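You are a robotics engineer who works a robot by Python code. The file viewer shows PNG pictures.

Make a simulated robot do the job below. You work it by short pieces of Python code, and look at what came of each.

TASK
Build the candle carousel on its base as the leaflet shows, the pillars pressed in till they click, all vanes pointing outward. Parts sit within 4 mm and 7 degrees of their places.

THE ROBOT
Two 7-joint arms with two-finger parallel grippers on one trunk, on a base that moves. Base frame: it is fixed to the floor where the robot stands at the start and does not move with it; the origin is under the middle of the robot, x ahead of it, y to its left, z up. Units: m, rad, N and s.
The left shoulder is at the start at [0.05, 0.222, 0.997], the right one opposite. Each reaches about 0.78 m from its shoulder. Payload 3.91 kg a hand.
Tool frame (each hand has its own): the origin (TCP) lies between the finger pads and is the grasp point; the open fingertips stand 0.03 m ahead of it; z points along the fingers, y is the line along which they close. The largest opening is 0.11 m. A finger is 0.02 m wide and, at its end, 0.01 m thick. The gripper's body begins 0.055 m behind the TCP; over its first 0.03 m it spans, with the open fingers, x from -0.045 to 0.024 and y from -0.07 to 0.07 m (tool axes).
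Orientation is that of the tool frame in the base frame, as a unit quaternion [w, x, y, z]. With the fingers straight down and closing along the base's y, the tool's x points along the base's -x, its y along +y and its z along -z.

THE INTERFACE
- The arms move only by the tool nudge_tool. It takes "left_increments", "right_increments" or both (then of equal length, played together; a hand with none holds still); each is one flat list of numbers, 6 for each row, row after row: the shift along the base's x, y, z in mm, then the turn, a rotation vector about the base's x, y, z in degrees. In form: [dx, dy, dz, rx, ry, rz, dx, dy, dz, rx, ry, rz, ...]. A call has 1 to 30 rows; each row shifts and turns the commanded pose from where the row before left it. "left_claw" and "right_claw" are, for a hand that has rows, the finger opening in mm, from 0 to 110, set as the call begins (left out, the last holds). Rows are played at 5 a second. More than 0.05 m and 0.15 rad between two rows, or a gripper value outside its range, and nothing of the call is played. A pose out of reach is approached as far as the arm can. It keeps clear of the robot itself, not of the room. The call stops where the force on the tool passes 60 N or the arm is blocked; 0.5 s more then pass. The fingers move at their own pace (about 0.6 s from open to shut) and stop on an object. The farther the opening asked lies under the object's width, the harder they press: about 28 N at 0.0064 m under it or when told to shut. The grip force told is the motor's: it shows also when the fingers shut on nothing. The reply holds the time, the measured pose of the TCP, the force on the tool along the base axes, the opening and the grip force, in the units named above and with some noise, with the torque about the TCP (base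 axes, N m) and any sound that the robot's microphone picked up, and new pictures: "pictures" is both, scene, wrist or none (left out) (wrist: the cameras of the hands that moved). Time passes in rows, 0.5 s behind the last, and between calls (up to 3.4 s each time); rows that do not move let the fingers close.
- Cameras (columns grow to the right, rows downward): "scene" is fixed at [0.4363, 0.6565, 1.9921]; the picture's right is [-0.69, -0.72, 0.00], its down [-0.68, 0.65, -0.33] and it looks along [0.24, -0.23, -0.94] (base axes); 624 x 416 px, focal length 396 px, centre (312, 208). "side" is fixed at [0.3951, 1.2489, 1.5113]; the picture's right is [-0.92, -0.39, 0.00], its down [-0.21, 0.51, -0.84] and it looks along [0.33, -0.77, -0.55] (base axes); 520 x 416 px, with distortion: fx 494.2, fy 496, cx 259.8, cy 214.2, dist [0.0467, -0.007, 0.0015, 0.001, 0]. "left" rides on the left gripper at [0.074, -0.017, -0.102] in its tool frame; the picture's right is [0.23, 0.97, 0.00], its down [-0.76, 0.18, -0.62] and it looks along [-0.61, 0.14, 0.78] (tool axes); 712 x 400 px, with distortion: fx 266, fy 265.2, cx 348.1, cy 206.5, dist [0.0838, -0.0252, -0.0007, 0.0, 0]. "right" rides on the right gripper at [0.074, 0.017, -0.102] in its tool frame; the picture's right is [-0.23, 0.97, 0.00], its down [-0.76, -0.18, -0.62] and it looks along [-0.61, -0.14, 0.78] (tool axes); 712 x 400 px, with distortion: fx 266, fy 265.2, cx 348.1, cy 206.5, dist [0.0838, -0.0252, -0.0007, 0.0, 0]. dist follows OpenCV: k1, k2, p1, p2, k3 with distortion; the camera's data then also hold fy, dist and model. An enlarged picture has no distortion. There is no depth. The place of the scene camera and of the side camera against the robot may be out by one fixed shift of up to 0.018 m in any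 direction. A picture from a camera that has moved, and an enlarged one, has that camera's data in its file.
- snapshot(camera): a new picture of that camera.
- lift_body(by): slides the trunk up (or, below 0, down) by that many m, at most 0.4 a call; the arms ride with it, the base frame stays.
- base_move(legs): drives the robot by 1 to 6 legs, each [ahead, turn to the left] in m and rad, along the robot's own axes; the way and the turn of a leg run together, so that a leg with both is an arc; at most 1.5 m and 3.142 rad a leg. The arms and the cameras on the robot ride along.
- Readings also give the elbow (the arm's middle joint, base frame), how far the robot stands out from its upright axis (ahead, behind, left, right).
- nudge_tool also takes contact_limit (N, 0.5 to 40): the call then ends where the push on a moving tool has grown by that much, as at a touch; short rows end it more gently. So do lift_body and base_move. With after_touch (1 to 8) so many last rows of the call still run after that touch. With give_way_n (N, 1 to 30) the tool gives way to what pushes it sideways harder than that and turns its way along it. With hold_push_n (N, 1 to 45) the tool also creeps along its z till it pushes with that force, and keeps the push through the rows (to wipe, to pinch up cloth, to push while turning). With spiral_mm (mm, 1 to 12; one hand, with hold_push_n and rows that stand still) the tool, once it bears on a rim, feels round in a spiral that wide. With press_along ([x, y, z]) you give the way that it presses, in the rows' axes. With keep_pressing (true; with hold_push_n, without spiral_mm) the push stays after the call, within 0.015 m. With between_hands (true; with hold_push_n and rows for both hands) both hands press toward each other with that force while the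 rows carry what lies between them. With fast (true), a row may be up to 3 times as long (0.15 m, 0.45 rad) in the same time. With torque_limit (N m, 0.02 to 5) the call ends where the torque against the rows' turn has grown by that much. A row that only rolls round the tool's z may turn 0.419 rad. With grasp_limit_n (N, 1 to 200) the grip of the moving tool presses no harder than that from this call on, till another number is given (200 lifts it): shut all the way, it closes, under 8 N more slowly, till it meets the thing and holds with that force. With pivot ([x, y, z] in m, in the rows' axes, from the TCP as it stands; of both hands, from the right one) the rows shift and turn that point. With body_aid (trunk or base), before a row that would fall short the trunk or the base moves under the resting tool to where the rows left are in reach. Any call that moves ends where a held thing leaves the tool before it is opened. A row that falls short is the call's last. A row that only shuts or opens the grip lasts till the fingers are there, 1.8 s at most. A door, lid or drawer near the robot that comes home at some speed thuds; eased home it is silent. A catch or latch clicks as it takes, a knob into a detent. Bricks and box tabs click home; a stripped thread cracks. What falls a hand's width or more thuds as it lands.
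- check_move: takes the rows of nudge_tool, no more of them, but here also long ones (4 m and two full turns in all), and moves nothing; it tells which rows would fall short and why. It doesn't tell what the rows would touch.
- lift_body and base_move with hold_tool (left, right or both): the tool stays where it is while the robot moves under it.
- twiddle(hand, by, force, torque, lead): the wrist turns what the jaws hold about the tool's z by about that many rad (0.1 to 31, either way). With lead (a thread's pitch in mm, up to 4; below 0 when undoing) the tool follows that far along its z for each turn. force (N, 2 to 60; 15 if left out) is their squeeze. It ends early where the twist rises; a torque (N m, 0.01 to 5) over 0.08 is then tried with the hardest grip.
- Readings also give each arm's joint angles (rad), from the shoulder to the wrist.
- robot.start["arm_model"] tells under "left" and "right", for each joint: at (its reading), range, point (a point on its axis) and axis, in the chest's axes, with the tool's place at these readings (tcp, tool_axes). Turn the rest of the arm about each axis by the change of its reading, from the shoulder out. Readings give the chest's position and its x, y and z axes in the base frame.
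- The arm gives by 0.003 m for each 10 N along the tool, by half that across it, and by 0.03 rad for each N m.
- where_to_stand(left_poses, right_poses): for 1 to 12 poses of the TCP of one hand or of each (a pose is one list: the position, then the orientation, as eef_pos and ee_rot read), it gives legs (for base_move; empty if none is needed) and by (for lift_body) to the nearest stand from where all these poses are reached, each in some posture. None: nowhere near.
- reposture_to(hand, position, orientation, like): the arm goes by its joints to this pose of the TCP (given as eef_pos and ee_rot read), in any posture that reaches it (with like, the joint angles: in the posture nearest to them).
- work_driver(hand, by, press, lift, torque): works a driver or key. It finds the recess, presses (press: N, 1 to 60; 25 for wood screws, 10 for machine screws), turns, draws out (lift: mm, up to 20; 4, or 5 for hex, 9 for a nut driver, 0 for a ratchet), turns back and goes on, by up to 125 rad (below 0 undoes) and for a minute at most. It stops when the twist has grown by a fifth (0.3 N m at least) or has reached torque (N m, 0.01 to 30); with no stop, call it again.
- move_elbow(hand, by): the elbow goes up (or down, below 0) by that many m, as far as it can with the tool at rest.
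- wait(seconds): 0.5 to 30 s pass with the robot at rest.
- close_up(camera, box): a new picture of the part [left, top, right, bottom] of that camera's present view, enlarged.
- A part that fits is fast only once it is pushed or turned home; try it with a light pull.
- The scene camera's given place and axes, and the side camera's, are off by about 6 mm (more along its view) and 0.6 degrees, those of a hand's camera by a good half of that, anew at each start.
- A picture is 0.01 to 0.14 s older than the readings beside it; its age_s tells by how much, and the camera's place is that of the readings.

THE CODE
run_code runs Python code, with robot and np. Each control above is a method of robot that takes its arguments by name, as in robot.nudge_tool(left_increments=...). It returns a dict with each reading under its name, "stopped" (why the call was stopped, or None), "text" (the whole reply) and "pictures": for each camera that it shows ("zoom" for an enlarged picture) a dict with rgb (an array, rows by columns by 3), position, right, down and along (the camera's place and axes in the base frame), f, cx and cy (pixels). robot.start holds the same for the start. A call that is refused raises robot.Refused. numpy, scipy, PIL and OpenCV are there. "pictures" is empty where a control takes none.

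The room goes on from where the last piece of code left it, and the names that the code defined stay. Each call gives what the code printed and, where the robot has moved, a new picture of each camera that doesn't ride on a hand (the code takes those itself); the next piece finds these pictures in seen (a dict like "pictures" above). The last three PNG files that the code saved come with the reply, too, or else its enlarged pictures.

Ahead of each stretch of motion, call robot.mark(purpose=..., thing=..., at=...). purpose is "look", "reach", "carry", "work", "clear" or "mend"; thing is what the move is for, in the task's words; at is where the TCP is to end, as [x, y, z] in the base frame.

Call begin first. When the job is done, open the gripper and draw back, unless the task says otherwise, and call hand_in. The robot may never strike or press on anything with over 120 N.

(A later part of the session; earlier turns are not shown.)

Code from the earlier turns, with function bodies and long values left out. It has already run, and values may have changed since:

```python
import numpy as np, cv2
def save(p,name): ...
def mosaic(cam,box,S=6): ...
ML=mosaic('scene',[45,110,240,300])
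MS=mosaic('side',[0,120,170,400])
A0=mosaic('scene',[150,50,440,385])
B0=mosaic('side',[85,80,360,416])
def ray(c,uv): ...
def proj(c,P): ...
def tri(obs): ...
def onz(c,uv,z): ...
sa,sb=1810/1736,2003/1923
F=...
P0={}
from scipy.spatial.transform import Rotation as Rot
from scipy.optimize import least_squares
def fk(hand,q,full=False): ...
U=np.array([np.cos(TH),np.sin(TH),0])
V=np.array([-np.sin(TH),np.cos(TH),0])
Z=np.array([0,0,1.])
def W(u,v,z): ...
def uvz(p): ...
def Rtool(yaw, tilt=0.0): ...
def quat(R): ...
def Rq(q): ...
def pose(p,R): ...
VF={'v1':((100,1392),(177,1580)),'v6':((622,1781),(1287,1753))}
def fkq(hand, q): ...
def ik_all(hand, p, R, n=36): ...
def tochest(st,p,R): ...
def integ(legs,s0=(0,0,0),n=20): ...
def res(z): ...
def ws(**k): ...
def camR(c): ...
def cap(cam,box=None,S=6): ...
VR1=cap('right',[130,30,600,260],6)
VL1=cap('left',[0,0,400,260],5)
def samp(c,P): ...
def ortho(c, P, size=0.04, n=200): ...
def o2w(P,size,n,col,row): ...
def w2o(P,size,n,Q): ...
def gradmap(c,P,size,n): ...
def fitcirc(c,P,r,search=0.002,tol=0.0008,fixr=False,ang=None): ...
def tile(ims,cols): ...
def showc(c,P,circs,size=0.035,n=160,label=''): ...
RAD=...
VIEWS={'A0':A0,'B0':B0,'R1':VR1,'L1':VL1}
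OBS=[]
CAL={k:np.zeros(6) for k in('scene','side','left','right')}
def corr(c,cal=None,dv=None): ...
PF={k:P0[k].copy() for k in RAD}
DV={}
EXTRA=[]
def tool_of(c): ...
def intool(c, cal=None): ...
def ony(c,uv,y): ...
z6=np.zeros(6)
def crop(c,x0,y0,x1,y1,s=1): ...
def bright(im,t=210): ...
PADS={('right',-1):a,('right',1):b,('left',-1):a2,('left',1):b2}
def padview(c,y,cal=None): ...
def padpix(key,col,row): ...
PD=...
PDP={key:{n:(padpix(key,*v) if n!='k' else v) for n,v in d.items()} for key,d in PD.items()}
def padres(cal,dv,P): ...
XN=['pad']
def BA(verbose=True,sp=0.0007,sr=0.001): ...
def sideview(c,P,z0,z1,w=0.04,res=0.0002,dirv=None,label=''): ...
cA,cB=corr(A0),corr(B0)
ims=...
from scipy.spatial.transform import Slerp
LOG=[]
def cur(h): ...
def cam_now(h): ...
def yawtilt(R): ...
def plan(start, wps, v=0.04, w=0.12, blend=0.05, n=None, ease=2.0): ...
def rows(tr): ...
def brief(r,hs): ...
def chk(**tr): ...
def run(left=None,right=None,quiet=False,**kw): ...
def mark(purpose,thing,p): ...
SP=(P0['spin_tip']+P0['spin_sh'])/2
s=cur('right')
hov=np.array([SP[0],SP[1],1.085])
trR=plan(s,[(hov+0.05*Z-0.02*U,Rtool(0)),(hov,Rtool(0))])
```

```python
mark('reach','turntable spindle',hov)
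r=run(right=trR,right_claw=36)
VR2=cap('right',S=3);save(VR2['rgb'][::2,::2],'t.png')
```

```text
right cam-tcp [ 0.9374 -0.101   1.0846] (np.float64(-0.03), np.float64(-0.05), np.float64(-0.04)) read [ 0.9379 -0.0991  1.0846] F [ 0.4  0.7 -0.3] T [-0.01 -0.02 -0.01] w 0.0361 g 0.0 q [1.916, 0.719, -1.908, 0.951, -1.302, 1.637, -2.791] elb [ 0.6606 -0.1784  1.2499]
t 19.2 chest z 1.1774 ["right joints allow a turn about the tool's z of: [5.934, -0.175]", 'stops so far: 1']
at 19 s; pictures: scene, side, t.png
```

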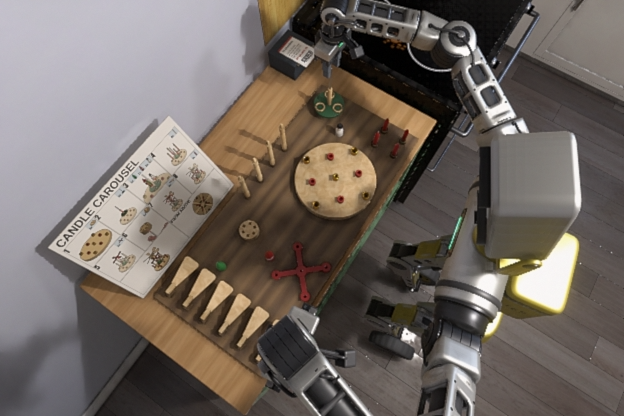

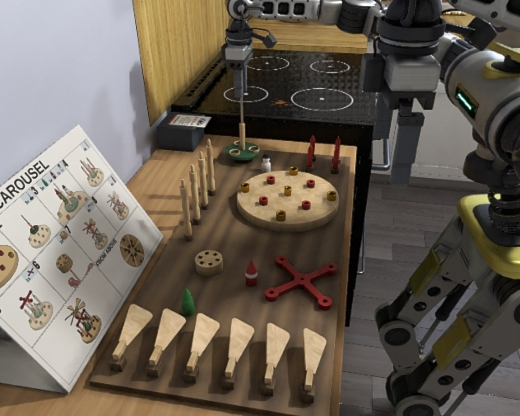

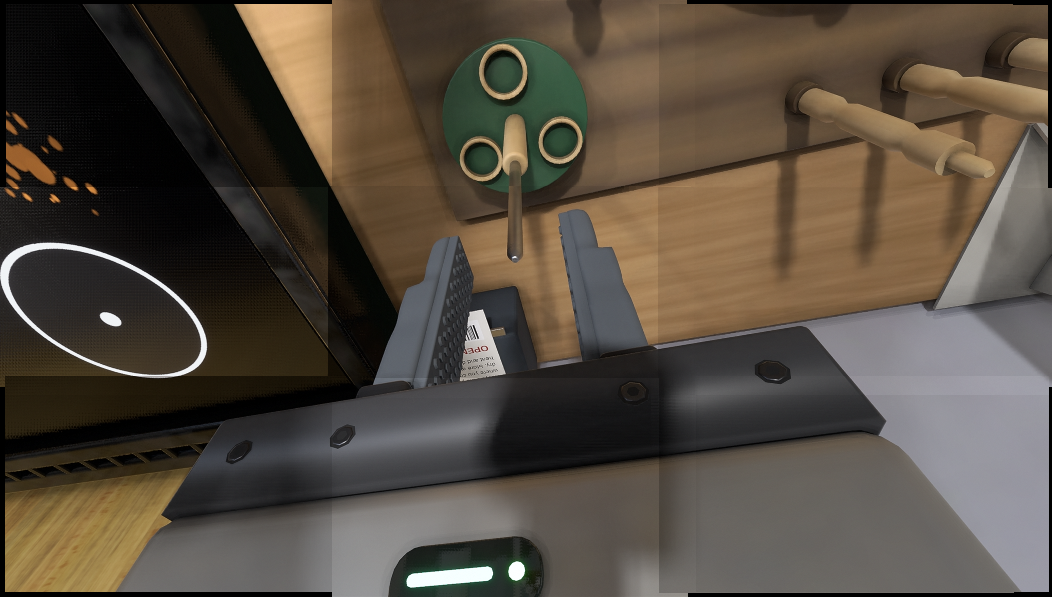

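```python
def near(cam,P,rad,S=6):
    c=corr(cam_now(cam));uv=proj(c,P);d=(np.asarray(P)-c['position'])@c['along'];k=c['f']*rad/d*1.15
    Wd,Hd=(624,416) if cam=='scene' else ((520,416) if cam=='side' else (712,400))
    kx=max(k,Wd/S*0.47);ky=max(k,Hd/S*0.47)
    return cap(cam,[uv[0]-kx,uv[1]-ky,uv[0]+kx,uv[1]+ky],S)
RAD['ringA']=RAD['ringB']=RAD['ringC']=0.0154
ctrS=np.array([SP[0],SP[1],0.8963]);PF['ringC']=3*ctrS-PF['ringA']-PF['ringB']
def addview(vn,c,keys,show=True,search=0.002):
    VIEWS[vn]=c;cc=corr(c);ims=[]
    OBS[:]=[o for o in OBS if o[0]!=vn or o[1] not in keys]
    for k in keys:
        Q,r_,e=fitcirc(cc,PF[k],RAD[k],search=search)
        OBS.append([vn,k,proj(cc,Q)]);print(k,np.round(uvz(Q-PF[k])[:2]*1000,2),round(r_*1000,2),end=' | ')
        ims.append(showc(cc,Q,[(Q,r_)],2*RAD[k]+0.008,120,'%s %s %.1f'%(vn,k,r_*1000)))
    print();return ims
ims=addview('R2',VR2,['ringA','ringB','ringC'],search=0.003)+addview('A0',A0,['ringC'])
cc=corr(VR2)
for k in('spin_tip','p1'):
    uv=proj(cc,P0[k]);print(k,uv);im=crop(cc,uv[0]-30,uv[1]-30,uv[0]+30,uv[1]+30,2)['rgb'].copy();cv2.circle(im,(61,61),2,(0,255,0),-1);ims.append(im)
save(tile(ims,6),'t.png')
G1=near('side',hov+0.07*Z,0.15);G2=near('scene',hov+0.07*Z,0.13)
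save(tile([bright(G1['rgb'])[:,:900],bright(G2['rgb'])[:,:900]],2),'t2.png')
```

```text
ringA [-1.22 -1.12] 15.27 | ringB [-1.44 -1.13] 15.31 | ringC [-1.1   1.19] 15.27 | 
ringC [0.11 2.39] 15.36 | 
spin_tip [1033.5535  522.0893]
p1 [1976.9025  348.3042]
at 19 s; pictures: t.png, t2.png
```

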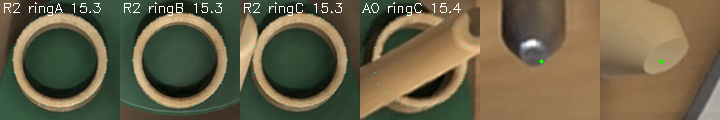

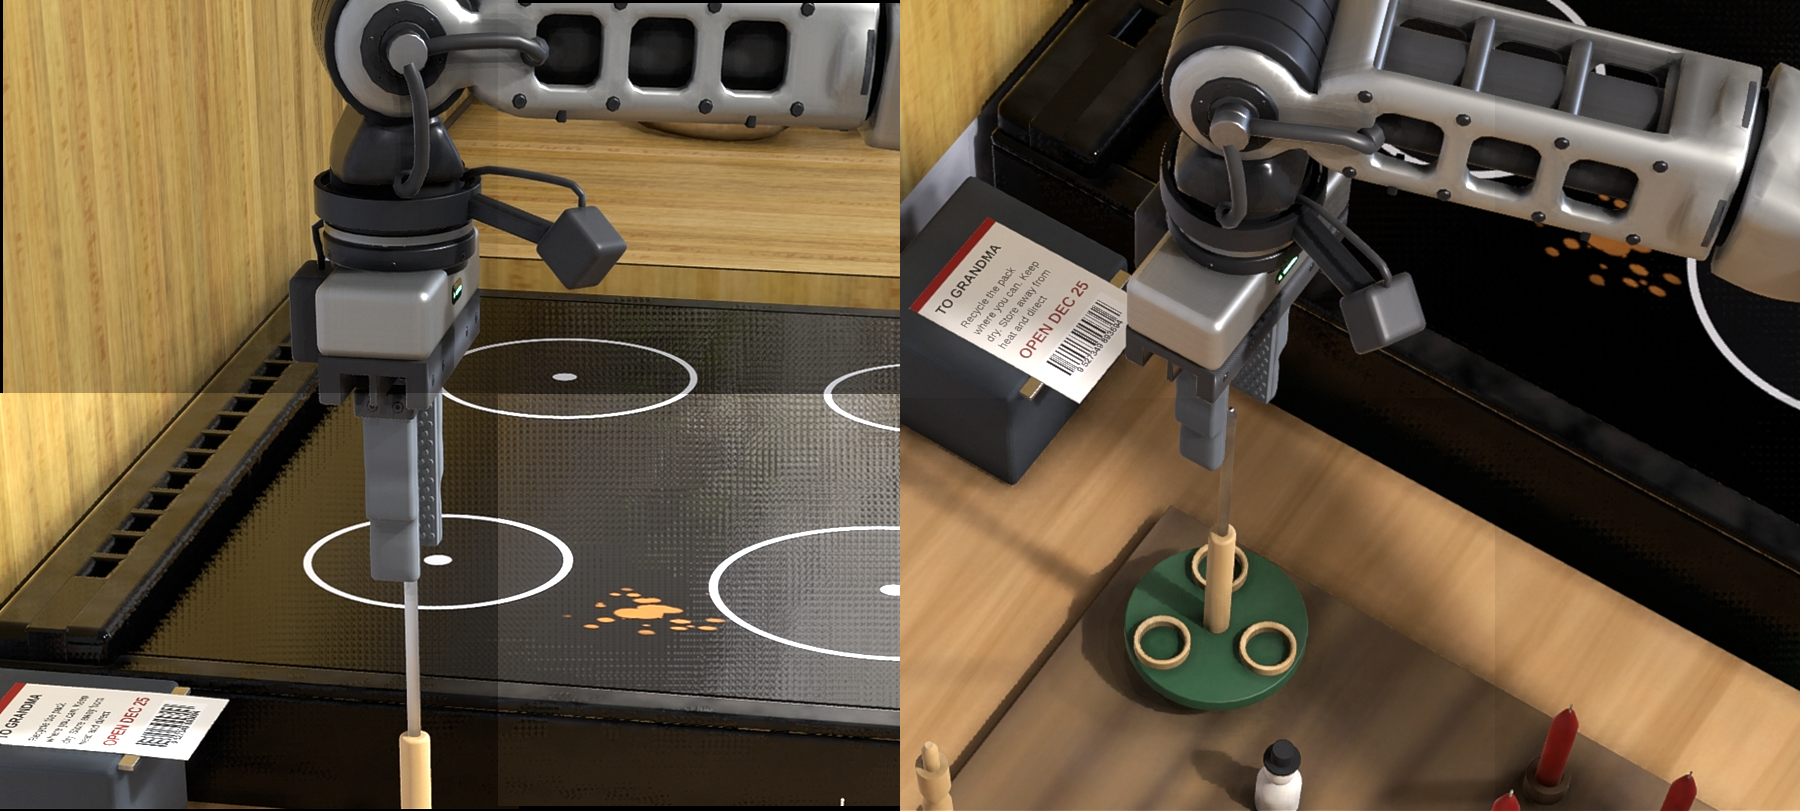

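```python
for k,uv in(('spin_tip',(1029.5,517.6)),('p1',(1979.4,345.8))):
    PF[k]=P0[k].copy();OBS.append(['R2',k,np.array(uv),0.0002]);OBS.append(['A0',k,np.array(F[k][0])*sa,0.0005]);OBS.append(['B0',k,np.array(F[k][1])*sb,0.0005])
BA()
def tool_ba(vn):
    c=VIEWS[vn];p,R=tool_of(c);dv=DV[vn];dR=Rot.from_rotvec(dv[3:]).as_matrix();cp=corr(c)['position']
    return cp+dv[:3]+dR@(p-cp),dR@R
p,R=tool_ba('R2');print(uvz(p),yawtilt(R))
DISC=(PF['ringA']+PF['ringB']+PF['ringC'])/3
print('tip',uvz(PF['spin_tip']),R.T@(PF['spin_tip']-p),'disc',uvz(DISC),R.T@(DISC-p))
for k in'ABC':d=uvz(PF['ring'+k]-DISC);print(k,np.hypot(d[0],d[1]),np.degrees(np.arctan2(d[1],d[0])),d[2])
```

```text
A0 20 rms mm 0.09 max p1 0.24 
B0 19 rms mm 0.06 max spin_tip 0.19 
R1 15 rms mm 0.09 max g3 0.30 [-0.1 -0.1  0.3  0.6  0.4 -1. ]
L1 8 rms mm 0.10 max x0 0.24 [-0.1 -0.4 -0.1 -0.8  0.1  0.2]
R2 5 rms mm 0.03 max p1 0.07 [ 0.2  0.4 -0.3  0.2 -0.2  0.3]
extra 1.9
scene [-7.3  5.1 -4.5  4.4  1.8  7.4] +- [2.4 2.1 1.4 1.8 2.  1.2]
side [ -4.1  -1.2 -12.9  -5.8   1.7   4.8] +- [1.6 1.6 1.6 1.  1.2 1.1]
left [ 4.7 -1.4  5.   3.6 -1.6  2.5] +- [0.2 0.3 1.  1.9 1.5 1. ]
right [ 0.6 -0.4 -5.1 -0.7 -0.1  4.3] +- [0.3 0.3 1.  1.5 1.5 1.1]
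ctr [0.7784 0.1116 0.9047] [0.8501 0.601  1.419 ] pad [19.4129  0.5973  4.1892]
[ 0.9377 -0.1007  1.0843] (np.float64(-0.01), np.float64(-0.04), np.float64(-0.03))
tip [ 0.9363 -0.0998  1.0655] [0.0015 0.0008 0.0188] disc [ 0.9365 -0.0998  0.897 ] [0.0011 0.001  0.1873]
A 0.03301330793636769 59.550938042086365 6.0277254988250206e-05
B 0.03304587292164574 179.550130451287 -5.7897493380143494e-05
C 0.033030005651346526 -60.40054492655972 -2.3797616083287565e-06
at 19 s; pictures: none, as the robot has not moved
```

```python
s=tool_ba('R2');g=np.array([DISC[0],DISC[1],1.040])
mark('reach','turntable spindle',g)
r=run(right=plan(s,[(g,Rtool(0))],v=0.015,ease=1),quiet=True)
def grip(h,mm,n=1,**kw):
    r=robot.nudge_tool(**{h+'_increments':[0.0]*6*n,h+'_claw':mm},**kw);brief(r,[h]);return r
r=grip('right',0)
VR3=cap('right',[230,0,470,260],3);save(VR3,'t.png')
```

```text
right cam-tcp [ 0.9353 -0.0985  1.0405] (np.float64(-0.08), np.float64(0.02), np.float64(-0.07)) read [ 0.9346 -0.0988  1.0416] F [-0.6 -0.1 -0.2] T [ 0.01 -0.    0.01] w 0.0052 g 27.9 q [1.845, 0.752, -1.913, 1.019, -1.323, 1.55, -2.759] elb [ 0.6624 -0.1855  1.2316]
t 20.9 chest z 1.1774 ["right joints allow a turn about the tool's z of: [5.76, -0.175]", 'stops so far: 1']
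at 21 s; pictures: scene, side, t.png
```

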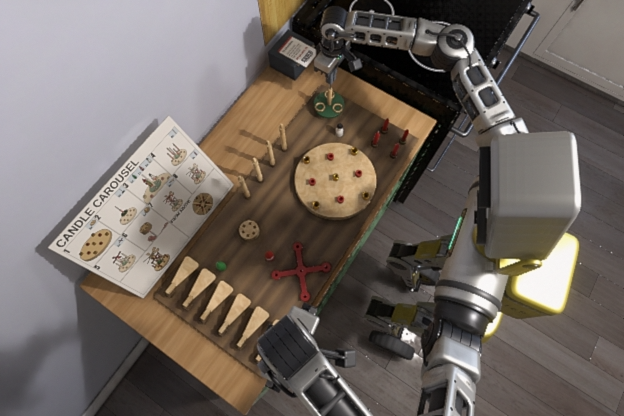

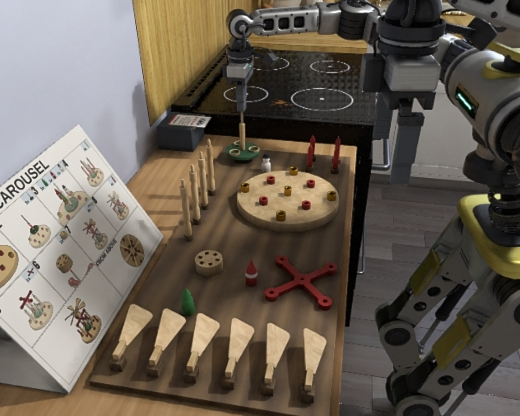

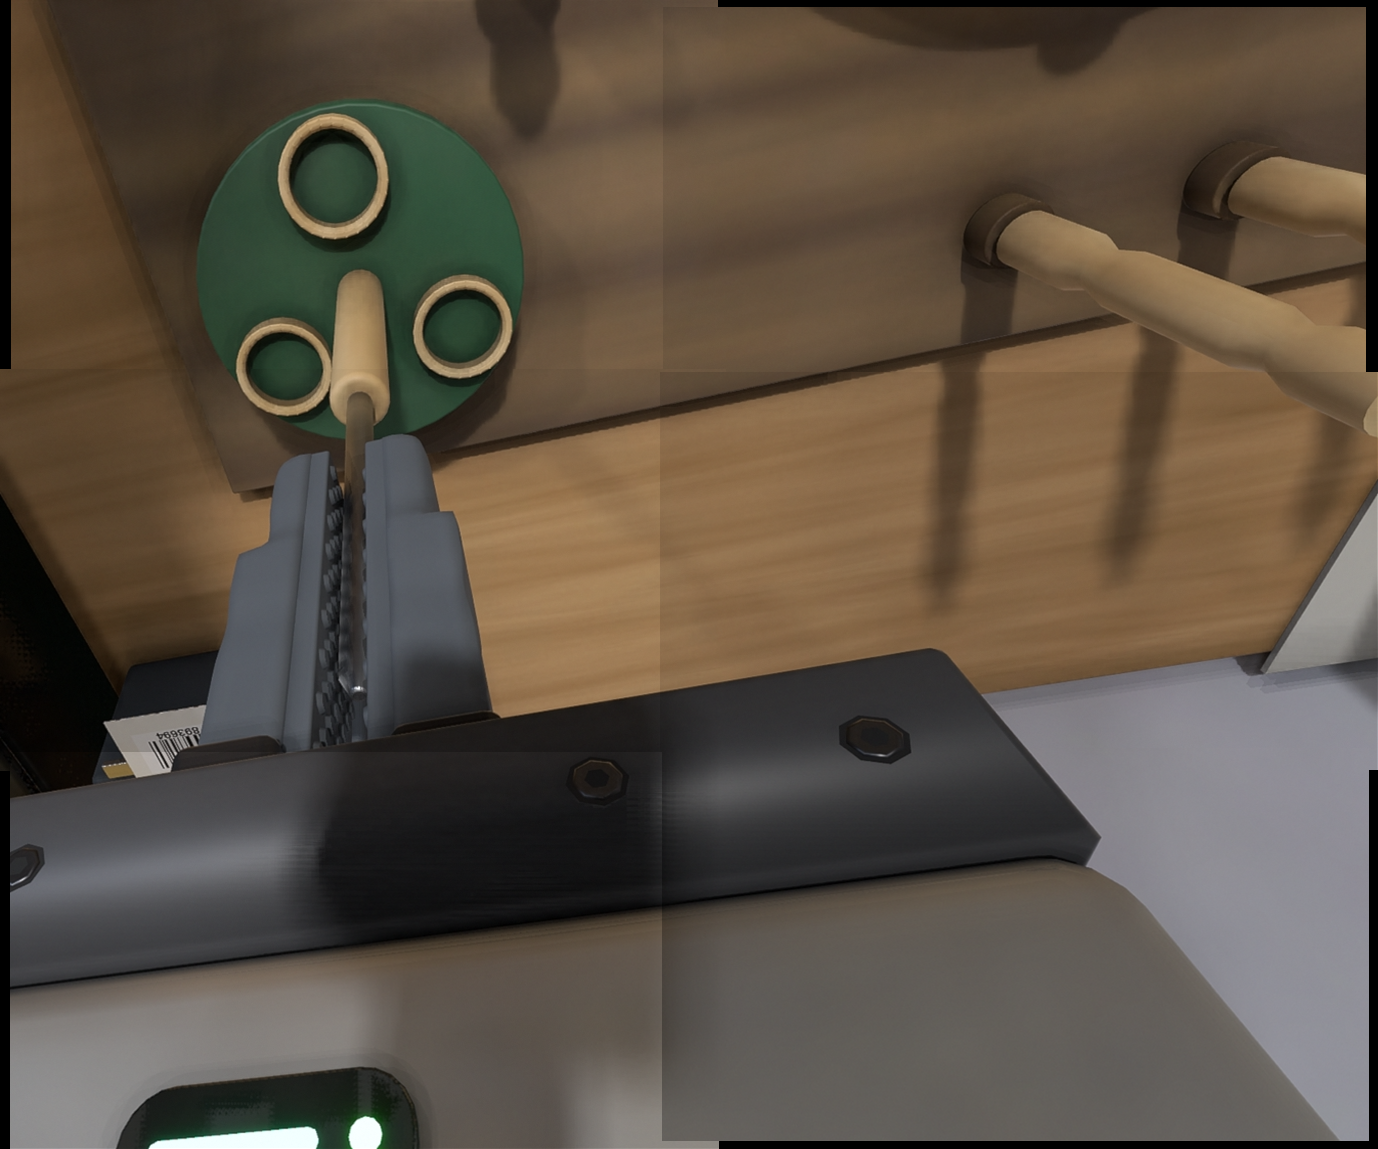

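```python
cc=corr(VR3)
for k in('ringA','ringB','ringC'):
    Q,r_,e=fitcirc(cc,PF[k],RAD[k],search=0.003);print(k,np.round(uvz(Q-PF[k])[:2]*1000,2),r_)
s=(g,Rtool(0));hv=np.array([PF['ctr'][0],PF['ctr'][1],1.040+0.066])
tr=plan(s,[(g+0.04*Z,Rtool(0))],v=0.014,ease=1)[:-1]+plan((g+0.04*Z,Rtool(0)),[(g+0.09*Z,Rtool(0)),(hv+0.02*Z,Rtool(0)),(hv,Rtool(0))],v=0.03,blend=0.03,ease=1.5)
chk(right=tr)
mark('carry','turntable spindle',hv)
r=run(right=tr)
VR4=cap('right',[130,0,470,200],4);save(VR4,'t.png')
S1=near('side',PF['ctr']+0.04*Z,0.06);S2=near('scene',PF['ctr']+0.04*Z,0.06);save(tile([S1['rgb'],S2['rgb']],2),'t2.png')
```

```text
ringA [-0.91  1.04] 0.015181493733411627
ringB [-0.86  1.14] 0.015232775492565144
ringC [-0.95  1.13] 0.01515372988436961
17 rows: every row is in reach
right cam-tcp [0.779  0.1129 1.107 ] (np.float64(-0.03), np.float64(-0.03), np.float64(-0.01)) read [0.7764 0.1149 1.1085] F [ 0.1 -0.2 -0.2] T [-0.02  0.02 -0.01] w 0.0052 g 27.7 q [2.044, 0.6, -1.794, 1.716, -1.182, 1.571, -1.918] elb [ 0.6654 -0.1503  1.2928]
t 24.7 chest z 1.1782 ["right joints allow a turn about the tool's z of: [5.236, -1.047]", 'stops so far: 1']
at 25 s; pictures: scene, side, t2.png
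```

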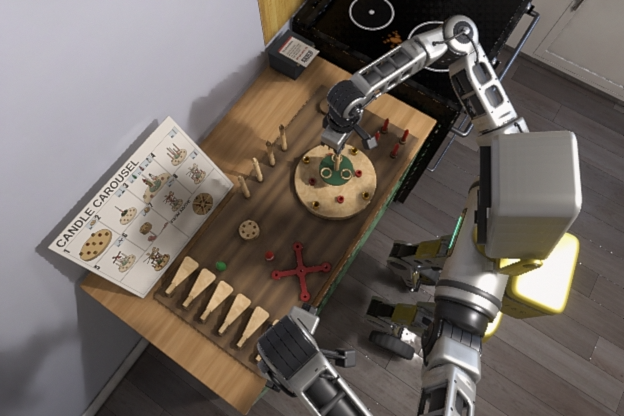

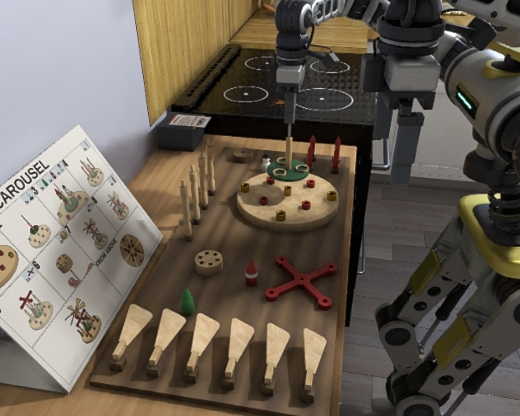

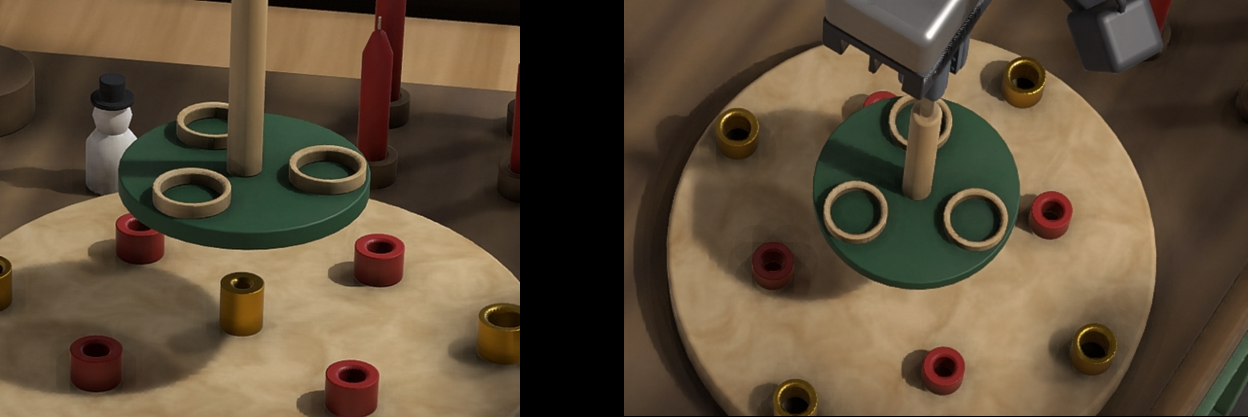

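```python
def tricirc(cams,P,r,search=0.002,it=2,**kw):
    P=np.array(P,float)
    for i in range(it):
        obs=[]
        for c in cams:
            Q,r_,e=fitcirc(c,P,r,search=search if i==0 else 0.001,**kw);obs.append((c,proj(c,Q)))
        P,e=tri(obs)
    return P,np.round(np.array(e)*1000,2)
def pnp(c,keys,search=0.003,sr=0.001,p0=None,verbose=True,sp=0.002):
    # true place of a hand camera from known rims; returns corrected camera and tool pose
    cc=corr(c);p,R=tool_of(c)
    if p0 is not None: cc['position']=cc['position']+(p0-p);p=np.array(p0)
    uv=[]
    for k in keys:
        Q,r_,e=fitcirc(cc,PF[k],RAD[k],search=search);uv.append(proj(cc,Q))
    uv=np.array(uv);X=np.array([PF[k] for k in keys])
    def mk(x):
        d=dict(cc);dR=Rot.from_rotvec(x[3:]).as_matrix();d['position']=cc['position']+x[:3]
        for a in('right','down','along'):d[a]=dR@cc[a]
        return d,dR
    dist=(X-cc['position'])@cc['along']
    f=lambda x:np.r_[((np.atleast_2d(proj(mk(x)[0],X))-uv)*dist[:,None]/cc['f']/0.00015).ravel(),x[:3]/sp,x[3:]/sr]
    s=least_squares(f,np.zeros(6),x_scale=0.001,loss='soft_l1',f_scale=2);d,dR=mk(s.x)
    pt=d['position']+dR@(p-cc['position'])
    if verbose: print('pnp',np.round(s.x*1000,1),'res mm',np.round(np.abs(s.fun[:-6]).reshape(-1,2).max(1)*0.15,2),'tcp',uvz(pt),yawtilt(dR@R))
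    return d,(pt,dR@R),uv
cS,cC=corr(S1),corr(S2)
dlt=hv-g
RG={}
for k in('ringA','ringB'):
    RG[k],e=tricirc([cS,cC],PF[k]+dlt,RAD[k]);print(k,uvz(RG[k]-PF[k]-dlt)*1000,e)
for k in('r3','r2','g3'):
    Q,e=tricirc([cS,cC],PF[k],RAD[k]);print(k,uvz(Q-PF[k])*1000,e)
save(cv2.resize(VR4['rgb'],None,fx=0.6,fy=0.6,interpolation=cv2.INTER_AREA),'t.png')
```

```text
ringA [0.2174 2.2195 1.036 ] [0.01 0.01]
ringB [0.1898 2.3034 1.0757] [0.04 0.04]
r3 [ 0.0634 -0.1374 -0.2304] [0.07 0.07]
r2 [ 0.0744 -0.08   -0.1725] [0.08 0.08]
Traceback (most recent call last):
  File "code29", line 34, in <module>
    Q,e=tricirc([cS,cC],PF[k],RAD[k]);print(k,uvz(Q-PF[k])*1000,e)
        ~~~~~~~^^^^^^^^^^^^^^^^^^^^^^
  File "code29", line 7, in tricirc
    Q,r_,e=fitcirc(c,P,r,search=search if i==0 else 0.001,**kw);obs.append((c,proj(c,Q)))
           ~~~~~~~^^^^^^^^^^^^^^^^^^^^^^^^^^^^^^^^^^^^^^^^^^^^^
  File "code16", line 48, in fitcirc
    s=least_squares(f,x,loss='cauchy',f_scale=0.00015/res_);x=s.x
ValueError: Residuals are not finite in the initial point.
at 25 s; pictures: none, as the robot has not moved
```

```python
off=np.mean([RG[k]-PF[k]-dlt for k in RG],0)
s=(hv+off,Rtool(0));t1=hv-0.008*Z;t2=hv-0.052*Z
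tr=plan(s,[(t1,Rtool(0))],n=2,ease=0.5)[:-1]+plan((t1,Rtool(0)),[(t2,Rtool(0))],n=11,ease=0.5)
mark('carry','turntable spindle',hv-0.044*Z)
r=run(right=tr,contact_limit=4)
S1=near('side',PF['ctr']+0.04*Z,0.06);S2=near('scene',PF['ctr']+0.04*Z,0.06);save(tile([S1['rgb'],S2['rgb']],2),'t2.png')
cS,cC=corr(S1),corr(S2)
dz=cur('right')[0][2]-hv[2]
for k in('ringA','ringB'):
    Q,e=tricirc([cS,cC],PF[k]+dlt+dz*Z,RAD[k],search=0.003);print(k,uvz(Q),uvz(Q-PF[k]-dlt)*1000,e)
```

```text
right cam-tcp [0.7796 0.1102 1.0648] (np.float64(-0.04), np.float64(-0.27), np.float64(0.56)) read [0.7789 0.1107 1.0655] F [-0.5 -0.2  0.7] T [ 0.04  0.01 -0.02] w 0.0052 g 27.8 q [1.963, 0.63, -1.824, 1.768, -1.258, 1.491, -1.904] elb [ 0.6667 -0.1586  1.2676]
t 27.7 chest z 1.1782 ["right joints allow a turn about the tool's z of: [5.236, -1.047]", 'stops so far: 1', "stopped in row 13 (right hand): the force on the tool changed by as much as was asked; the commanded pose now lies on the row's line, as far along as the tool got"]
ringA [0.7955 0.1395 0.9208] [  0.3603  -0.4977 -42.1787] [0.03 0.03]
ringB [0.7454 0.1121 0.9209] [  0.0239   0.2499 -42.0415] [0.01 0.01]
at 28 s; pictures: scene, side, t2.png
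```

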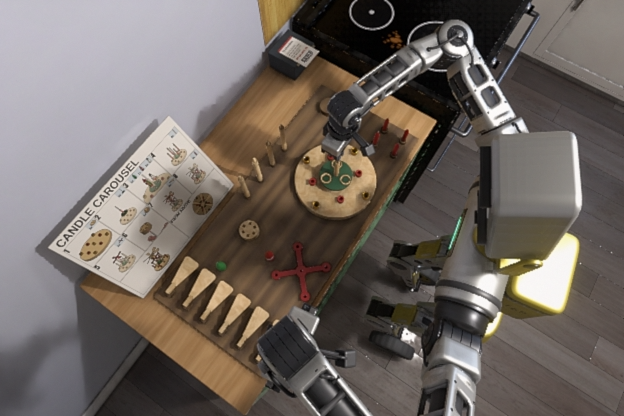

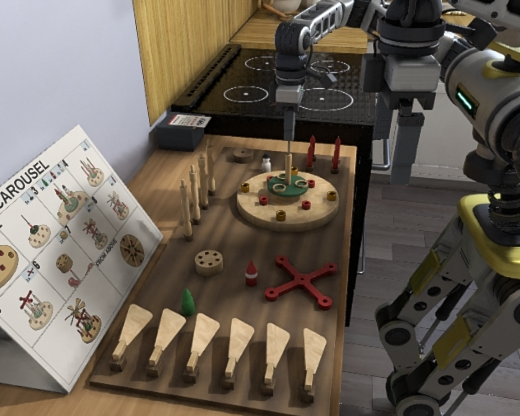

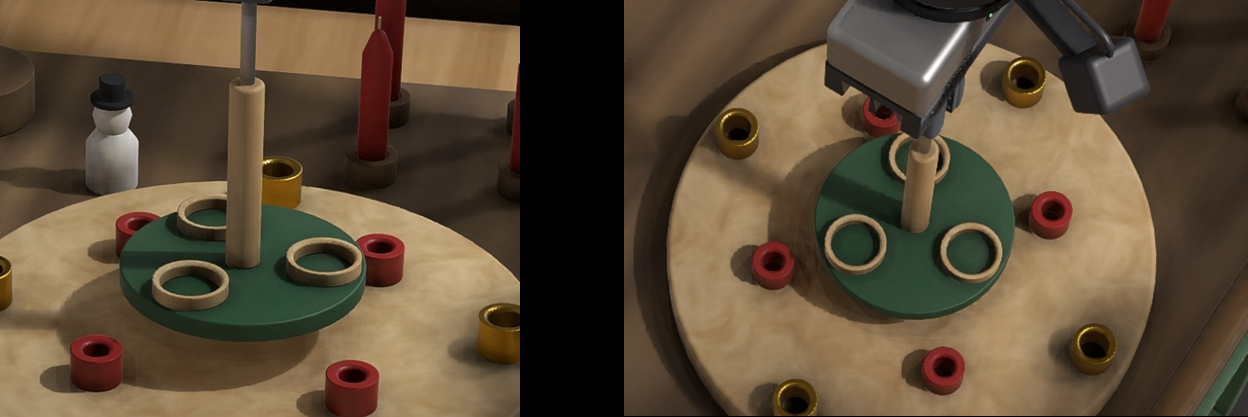

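```python
cA,cB=corr(A0),corr(B0);cL=corr(VL1,None,DV['L1']);cR=corr(VR1,None,DV['R1'])
def grid(im,step=50):
    im=im.copy()
    for x in range(0,im.shape[1],step): im[::6,x]=(0,255,255);cv2.putText(im,str(x),(x+1,10),0,0.33,(0,255,255),1)
    for y in range(0,im.shape[0],step): im[y,::6]=(0,255,255);cv2.putText(im,str(y),(1,y-2),0,0.33,(0,255,255),1)
    return im
def around(c,P,rad,px=600):
    uv=proj(c,P);d=(P-c['position'])@c['along'];k=c['f']*rad/d;s=px/(2*k)
    M=np.array([[s,0,-(uv[0]-k)*s],[0,s,-(uv[1]-k)*s]]);o=dict(c)
    o['rgb']=cv2.warpAffine(c['rgb'],M,(px,px),flags=cv2.INTER_CUBIC);o['f']=c['f']*s;o['cx']=(c['cx']-uv[0]+k)*s;o['cy']=(c['cy']-uv[1]+k)*s
    return o
Pv=W(0.796,0.605,0.895)
Q4=[around(c,Pv,0.075,620) for c in(cA,cB,cL)]
save(tile([grid(bright(q['rgb'])) for q in Q4],3),'t.png')
```

```text
at 28 s; pictures: t.png
```

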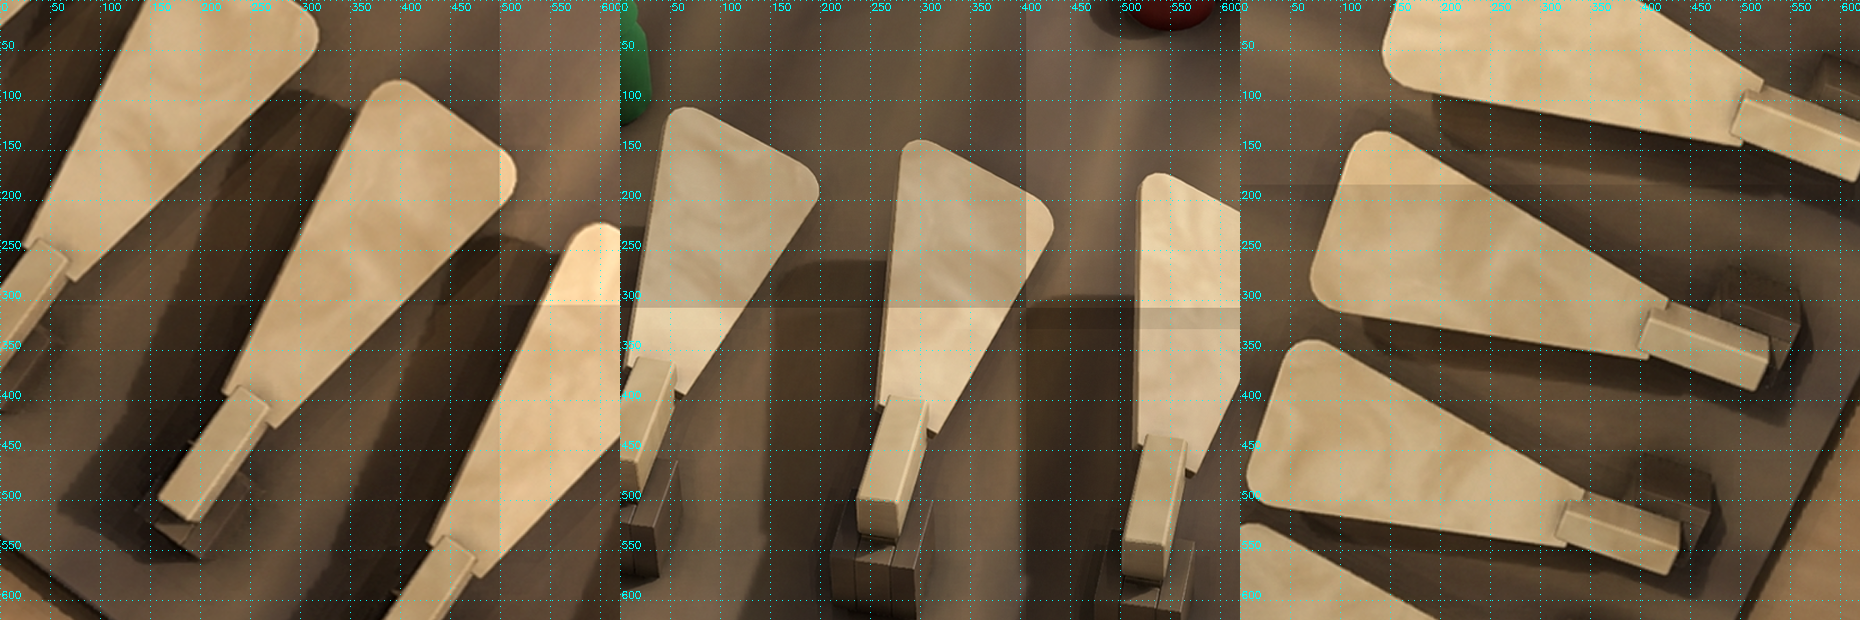

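```python
for n,uvs in {'in+':[(159,497),(238,501),(518,389)],'in-':[(194,521),(277,504),(528,357)],'out+':[(237,385),(269,396),(399,346)],'out-':[(267,403),(305,399),(409,317)],
 'tip+':[(385,80),(295,140),(75,300)],'tip-':[(516,180),(433,222),(135,132)],'bl+':[(222,392),(257,404),(407,358)],'bl-':[(275,428),(316,434),(427,299)]}.items():
    p,e=tri(list(zip(Q4,uvs)));print(n,uvz(p),np.round(np.array(e)*1000,1))
for k in('tree','santa','snow'):
    P0[k]=tri([(cA,np.array(F[k][0])*sa),(cB,np.array(F[k][1])*sb)])[0];print(k,uvz(P0[k]))
ims=[sideview(c,W(0.7945,0.605,0),0.855,0.935,0.14,0.0002,dirv=-V) for c in(cR,cL)]
Q5=[around(c,P0['tree'],0.012,240) for c in(cA,cB,cL)]+[around(c,P0['santa'],0.012,240) for c in(cA,cB,cR)]
save(np.vstack([tile(ims,2),tile([grid(bright(q['rgb']),40) for q in Q5],6)[:,:1400]]),'t.png')
```

```text
in+ [0.8005 0.6603 0.8914] [0.7 0.  0.6]
in- [0.7909 0.6596 0.8914] [0.6 0.6 0.2]
out+ [0.8006 0.629  0.8906] [0.4 0.2 0.5]
out- [0.792  0.6284 0.8906] [0.4 0.2 0.6]
tip+ [0.813  0.5513 0.8963] [0.6 1.  0.5]
tip- [0.7763 0.553  0.875 ] [0.3 0.4 0.4]
bl+ [0.8028 0.6321 0.891 ] [0.2 0.2 0.3]
bl- [0.7887 0.6322 0.8838] [0.1 0.  0.1]
tree [0.9075 0.5154 0.9168]
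santa [0.8085 0.4164 0.9168]
snow [ 0.8575 -0.0387  0.9144]
at 28 s; pictures: t.png
```

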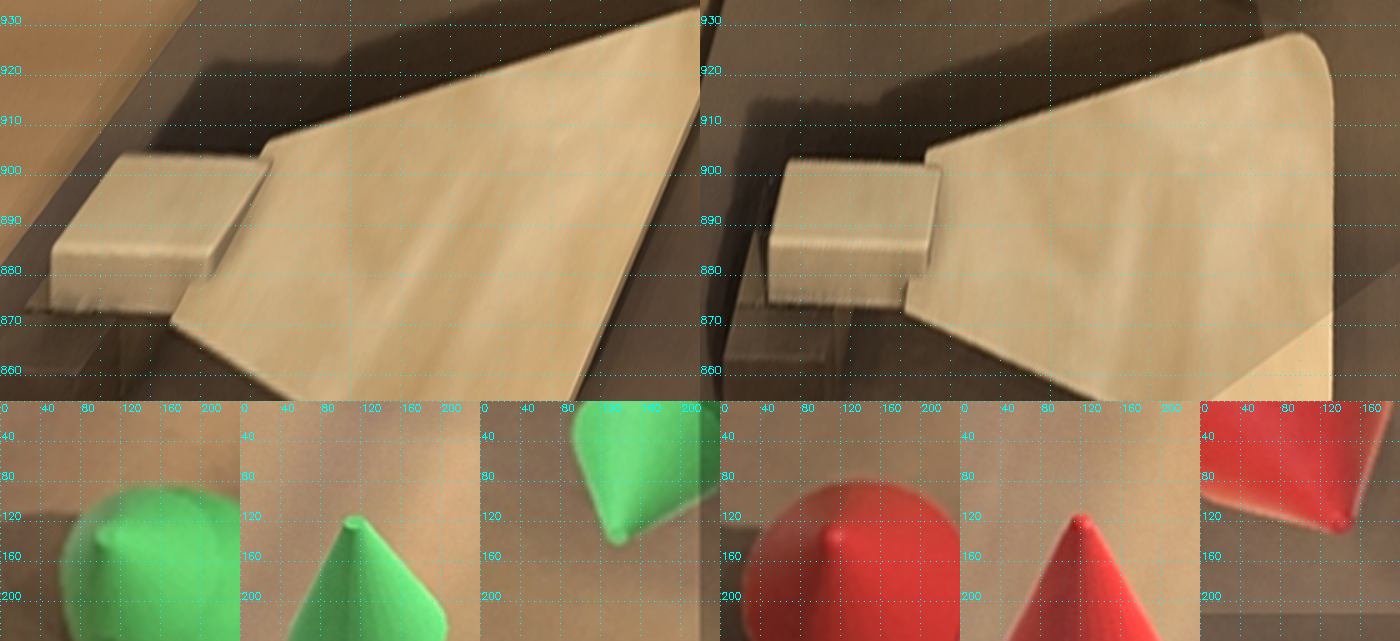

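```python
P0['tree']=tri(list(zip(Q5[:3],[(107,137),(114,122),(138,135)])))[0];P0['santa']=tri(list(zip(Q5[3:],[(115,136),(121,120),(140,122)])))[0]
P0['snow']=tricirc([cA,cB],P0['snow'],0.006)[0]
print([uvz(P0[k]) for k in('tree','santa','snow')])
MAT=0.8597;DTOP=0.9208-0.0058
def est(h):
    r=LOG[-1];pf,Rf=fk(h,r[h+'_joint angles']);Rc=np.array(r['chest axes']).T;pf=Rc@pf+r['chest position']
    pc,Rc_=cur(h);return (pf*0.7+pc+np.array(r[h+'_eef_pos']))/2.7,Rc_
def figpose(P,zb,yaw,tilt,hg=0.021,e=0.008):
    R=Rtool(yaw,tilt);return np.array([P[0],P[1],zb+hg])-(0.03-e)*R[:,2],R
def up(a,d): return (a[0]+d*Z,a[1])
def back(a,d): return (a[0]-d*a[1][:,2],a[1])
RING={k:np.array([*(PF[k]+dlt)[:2],0.9208]) for k in('ringA','ringB','ringC')}
gT=figpose(P0['tree'],MAT,75,28);pT=figpose(RING['ringB'],DTOP,-10,28)
gS=figpose(P0['santa'],MAT,-40,28);pS=figpose(RING['ringA'],DTOP,-100,28)
gN=figpose(P0['snow'],MAT,-90,-42);pN=figpose(RING['ringC'],DTOP,-80,-42)
sL=est('left');sR=(est('right')[0],Rtool(0));print(uvz(sL[0]),uvz(sR[0]))
def chkw(h,start,wps):
    print(h,robot.check_move(**{h+'_increments':rows([start]+wps)})['text'])
chkw('left',sL,[back(gT,0.08),gT,up(gT,0.12),up(pT,0.05),pT,back(pT,0.07),back(gS,0.12),gS,up(gS,0.12),up(pS,0.05),pS,back(pS,0.07)])
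chkw('right',sR,[up(sR,0.07),back(gN,0.12),gN,up(gN,0.08),up(pN,0.03),pN,back(pN,0.07)])
```

```text
[array([0.9072, 0.5176, 0.9185]), array([0.808 , 0.4181, 0.9182]), array([ 0.8582, -0.0402,  0.9145])]
[0.5973 0.574  1.2654] [0.7789 0.1106 1.065 ]
left left hand would fall short: row 1, 2, 3, 4, 5, 6, 7, 10, 11, 12 (row 1: joint 1, 2 at its end (1 is at the shoulder); short by 0.106 m and 0.314 rad; another posture of the arm reaches the last pose; with body_aid the robot looks for a place from which the rows are in reach)
right every row is in reach
at 28 s; pictures: scene, side
```

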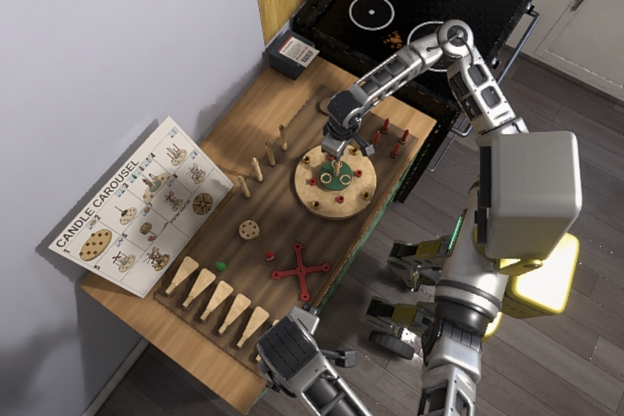

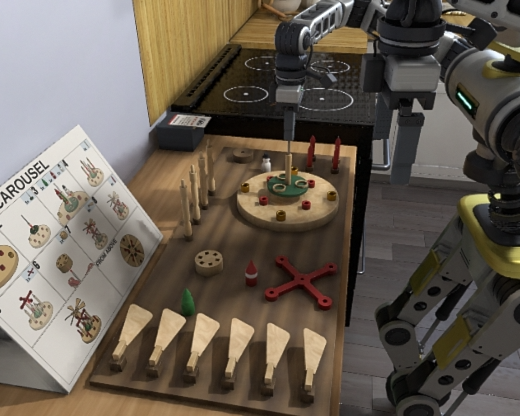

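```python
def chest(): r=LOG[-1];return np.array(r['chest position']),np.array(r['chest axes']).T
def iks(h,a,ch=None,n=36):
    c,Rc=chest() if ch is None else ch
    return [(q,Rc@e+c,m) for q,e,m in ik_all(h,Rc.T@(a[0]-c),Rc.T@a[1],n)]
def fkw(h,q):
    c,Rc=chest();p,R,pts,_=fk(h,q,True);return Rc@p+c,Rc@R,pts@Rc.T+c
qL=np.array(LOG[-1]['left_joint angles']);print(qL)
preT=up(back(gT,0.10),0.03)
for a in(preT,gT,pT,gS,pS):
    print('pose',uvz(a[0]),yawtilt(a[1]))
    for q,e,m in iks('left',a,n=18):
        if q[5]<0 and m>0.1: print('  ',np.round(q,2),uvz(e),round(m,2))
```

```text
[-0.009  2.238  0.476  1.723  2.328 -1.827  0.426]
pose [0.8924 0.4623 1.0184] (np.float64(75.0), np.float64(28.0), np.float64(0.0))
   [ 1.43  0.29 -1.27  1.05  0.84 -1.86  1.77] [0.6191 0.514  1.1446] 0.15
   [ 1.61  0.31 -1.62  1.05  1.16 -1.71  1.87] [0.6187 0.5194 1.1893] 0.3
   [ 1.79  0.27 -1.98  1.05  1.46 -1.54  1.91] [0.6175 0.5093 1.2331] 0.47
   [ 1.93  0.18 -2.31  1.05  1.77 -1.36  1.91] [0.6155 0.4848 1.2707] 0.25
pose [0.9045 0.5076 0.9001] (np.float64(75.0), np.float64(28.0), np.float64(0.0))
   [ 0.94 -0.13  0.01  0.86 -0.55 -1.63  1.17] [0.597  0.404  1.0213] 0.27
   [ 0.96  0.01 -0.31  0.86 -0.22 -1.68  1.31] [0.5966 0.4397 1.0244] 0.33
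   [ 1.03  0.13 -0.63  0.86  0.11 -1.69  1.46] [0.5987 0.4722 1.0393] 0.32
   [ 1.13  0.23 -0.97  0.86  0.45 -1.65  1.6 ] [0.603  0.4977 1.0641] 0.36
   [ 1.27  0.29 -1.33  0.86  0.77 -1.56  1.72] [0.6091 0.513  1.0959] 0.44
   [ 1.42  0.3  -1.69  0.86  1.08 -1.45  1.81] [0.6161 0.5163 1.1309] 0.56
   [ 1.56  0.26 -2.05  0.86  1.39 -1.31  1.86] [0.6234 0.5072 1.1648] 0.52
   [ 1.67  0.17 -2.39  0.86  1.7  -1.16  1.86] [0.6299 0.4868 1.1936] 0.18
   [ 0.97 -0.27  0.33  0.86 -0.87 -1.53  1.06] [0.5999 0.3694 1.0303] 0.13
pose [0.7352 0.1136 0.9554] (np.float64(-10.0), np.float64(28.0), np.float64(0.0))
   [ 0.8  -0.18 -1.1   1.71  0.3  -1.87  0.93] [0.5667 0.3688 0.9839] 0.14
   [ 1.05 -0.08 -1.3   1.71  0.59 -1.75  1.18] [0.6053 0.401  1.0356] 0.25
   [ 1.3  -0.04 -1.52  1.71  0.83 -1.58  1.38] [0.6313 0.4165 1.1012] 0.36
   [ 1.56 -0.06 -1.74  1.71  1.04 -1.36  1.54] [0.6415 0.4135 1.1726] 0.34
   [ 1.81 -0.13 -1.96  1.71  1.23 -1.12  1.66] [0.6346 0.3923 1.2412] 0.27
   [ 2.05 -0.25 -2.15  1.71  1.41 -0.86  1.74] [0.6116 0.3554 1.2989] 0.15
pose [0.8001 0.4247 0.9001] (np.float64(-40.0), np.float64(28.0), np.float64(0.0))
   [ 0.45  0.03  0.02  1.73  0.41 -1.83 -0.71] [0.488  0.4383 0.9194] 0.18
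   [ 0.48  0.29 -0.21  1.73  0.67 -1.69 -0.47] [0.4779 0.509  0.933 ] 0.31
   [ 0.57  0.54 -0.48  1.73  0.9  -1.5  -0.28] [0.4757 0.572  0.9694] 0.51
   [ 0.77  0.75 -0.84  1.73  1.1  -1.27 -0.14] [0.4818 0.6197 1.024 ] 0.73
   [ 1.11  0.87 -1.31  1.73  1.28 -1.03 -0.03] [0.4954 0.6463 1.0903] 0.79
   [ 1.51  0.87 -1.86  1.73  1.46 -0.76  0.04] [0.5148 0.6486 1.1604] 0.71
   [ 1.84  0.74 -2.33  1.73  1.68 -0.49  0.04] [0.5378 0.6263 1.2257] 0.24
   [ 0.49 -0.22  0.26  1.73  0.1  -1.9  -0.98] [0.5049 0.3683 0.9302] 0.11
pose [0.7969 0.1502 0.9554] (np.float64(-100.0), np.float64(28.0), np.float64(0.0))
   [ 0.91 -0.16 -0.65  1.23  0.92 -1.79 -0.98] [0.5894 0.3831 1.011 ] 0.22
   [ 1.05 -0.02 -0.93  1.23  1.21 -1.61 -0.88] [0.6073 0.4235 1.0404] 0.38
   [ 1.22  0.07 -1.22  1.23  1.49 -1.41 -0.84] [0.6222 0.4515 1.083 ] 0.48
   [ 1.42  0.11 -1.53  1.23  1.78 -1.21 -0.85] [0.6325 0.4636 1.1337] 0.51
   [ 1.62  0.09 -1.84  1.23  2.1  -1.02 -0.93] [0.6368 0.4583 1.1864] 0.49
   [ 1.8   0.01 -2.13  1.23  2.48 -0.86 -1.1 ] [0.6346 0.4363 1.2347] 0.38
at 28 s; pictures: none, as the robot has not moved
```

```python
like=np.array([1.65,0.30,-1.70,1.05,1.22,-1.68,1.88])
for t in np.linspace(0,1,9):
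    p,R,pts=fkw('left',qL+(like-qL)*t);print(round(t,2),uvz(p),'z',np.round(uvz(R[:,2]),2),'wrist',uvz(pts[5]),'elb',uvz(pts[3]))
for n,(p_,q_) in {'leaf near bottom':((1134,446),(980,705)),'leaf top':((743,34),(468,29)),'leaf bottom left':((590,1130),(415,1645))}.items():
    ML['cam']='scene';MS['cam']='side';print(n,uvz(tri([(corr(ML),p_),(corr(MS),q_)])[0]))
```

```text
0.0 [0.5969 0.5735 1.2659] z [ 0.  0. -1.] wrist [0.5967 0.5734 1.4559] elb [0.328  0.6336 1.3694]
0.12 [0.585  0.661  1.2271] z [ 0.11 -0.14 -0.98] wrist [0.5639 0.6877 1.4141] elb [0.2968 0.6707 1.3059]
0.25 [0.5886 0.7111 1.1539] z [ 0.16 -0.27 -0.95] wrist [0.5585 0.7627 1.3342] elb [0.2964 0.6943 1.2345]
0.38 [0.619  0.7153 1.0697] z [ 0.14 -0.38 -0.92] wrist [0.5932 0.7872 1.2436] elb [0.3274 0.7029 1.1691]
0.5 [0.6709 0.6789 0.9988] z [ 0.05 -0.43 -0.9 ] wrist [0.6609 0.7597 1.1705] elb [0.3837 0.6954 1.1224]
0.62 [0.7306 0.6182 0.9555] z [-0.05 -0.37 -0.93] wrist [0.7406 0.6882 1.1318] elb [0.454  0.6717 1.1026]
0.75 [0.7879 0.5535 0.9433] z [-0.11 -0.18 -0.98] wrist [0.8094 0.5883 1.1288] elb [0.5247 0.6327 1.1122]
0.88 [0.8411 0.5002 0.9627] z [-0.06  0.12 -0.99] wrist [0.8529 0.4782 1.151 ] elb [0.5829 0.5802 1.1472]
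1.0 [0.892  0.4614 1.0184] z [ 0.12  0.46 -0.88] wrist [0.8692 0.3739 1.1855] elb [0.619  0.5173 1.1986]
leaf near bottom [1.0388 0.2893 0.8519]
leaf top [1.1878 0.29   1.1137]
leaf bottom left [1.0431 0.711  0.8498]
at 28 s; pictures: none, as the robot has not moved
```

```python
preN=back(gN,0.09)
tr=plan(sR,[up(sR,0.085),(preN[0]+0.09*Z-0.0*V,Rtool(-75,-32)),preN],v=0.035,w=0.13,blend=0.025)
chk(right=tr)
print([ (np.round(uvz(p),3),) for p,R in tr[:8]])
mark('clear','turntable spindle',sR[0]+0.085*Z)
r=robot.nudge_tool(right_increments=[0.0]*6,right_claw=40);LOG.append(r);print(r['right_grip_width'])
mark('reach','snowman figure',preN[0])
r=run(right=tr)
CMD={'right':preN}
S1=near('side',PF['ctr']+0.09*Z,0.11);S2=near('scene',PF['ctr']+0.09*Z,0.08)
cS,cC=corr(S1),corr(S2)
for k in('ringA','ringB'):
    Q,e=tricirc([cS,cC],RING[k],RAD[k],search=0.004);print(k,uvz(Q),uvz(Q-RING[k])*1000,e)
save(tile([around(cS,PF['ctr']+0.09*Z,0.11,600)['rgb'],around(cC,PF['ctr']+0.09*Z,0.08,600)['rgb']],2),'t.png')
```

```text
18 rows: every row is in reach
[(array([0.779, 0.111, 1.065]),), (array([0.779, 0.111, 1.074]),), (array([0.779, 0.111, 1.1  ]),), (array([0.779, 0.11 , 1.133]),), (array([0.783, 0.099, 1.145]),), (array([0.79 , 0.079, 1.136]),), (array([0.797, 0.058, 1.128]),), (array([0.805, 0.037, 1.119]),)]
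0.0404
right cam-tcp [ 0.8589 -0.116   0.9626] (np.float64(-90.14), np.float64(-41.97), np.float64(0.06)) read [ 0.858  -0.1161  0.9625] F [-1.1 -0.3 -1.8] T [-0.03  0.02  0.01] w 0.0404 g 0.1 q [1.574, 1.189, -1.84, 1.255, -0.724, 1.246, -1.587] elb [ 0.5807 -0.2815  1.1713]
t 32.3 chest z 1.1781 ["right joints allow a turn about the tool's z of: [4.712, -1.396]", 'stops so far: 1']
ringA [0.7952 0.1399 0.9208] [ 0.0633 -0.1599 -0.0192] [0.04 0.04]
ringB [0.745  0.1124 0.9207] [-0.3129  0.5918 -0.1045] [0.08 0.08]
at 32 s; pictures: scene, side, t.png
```

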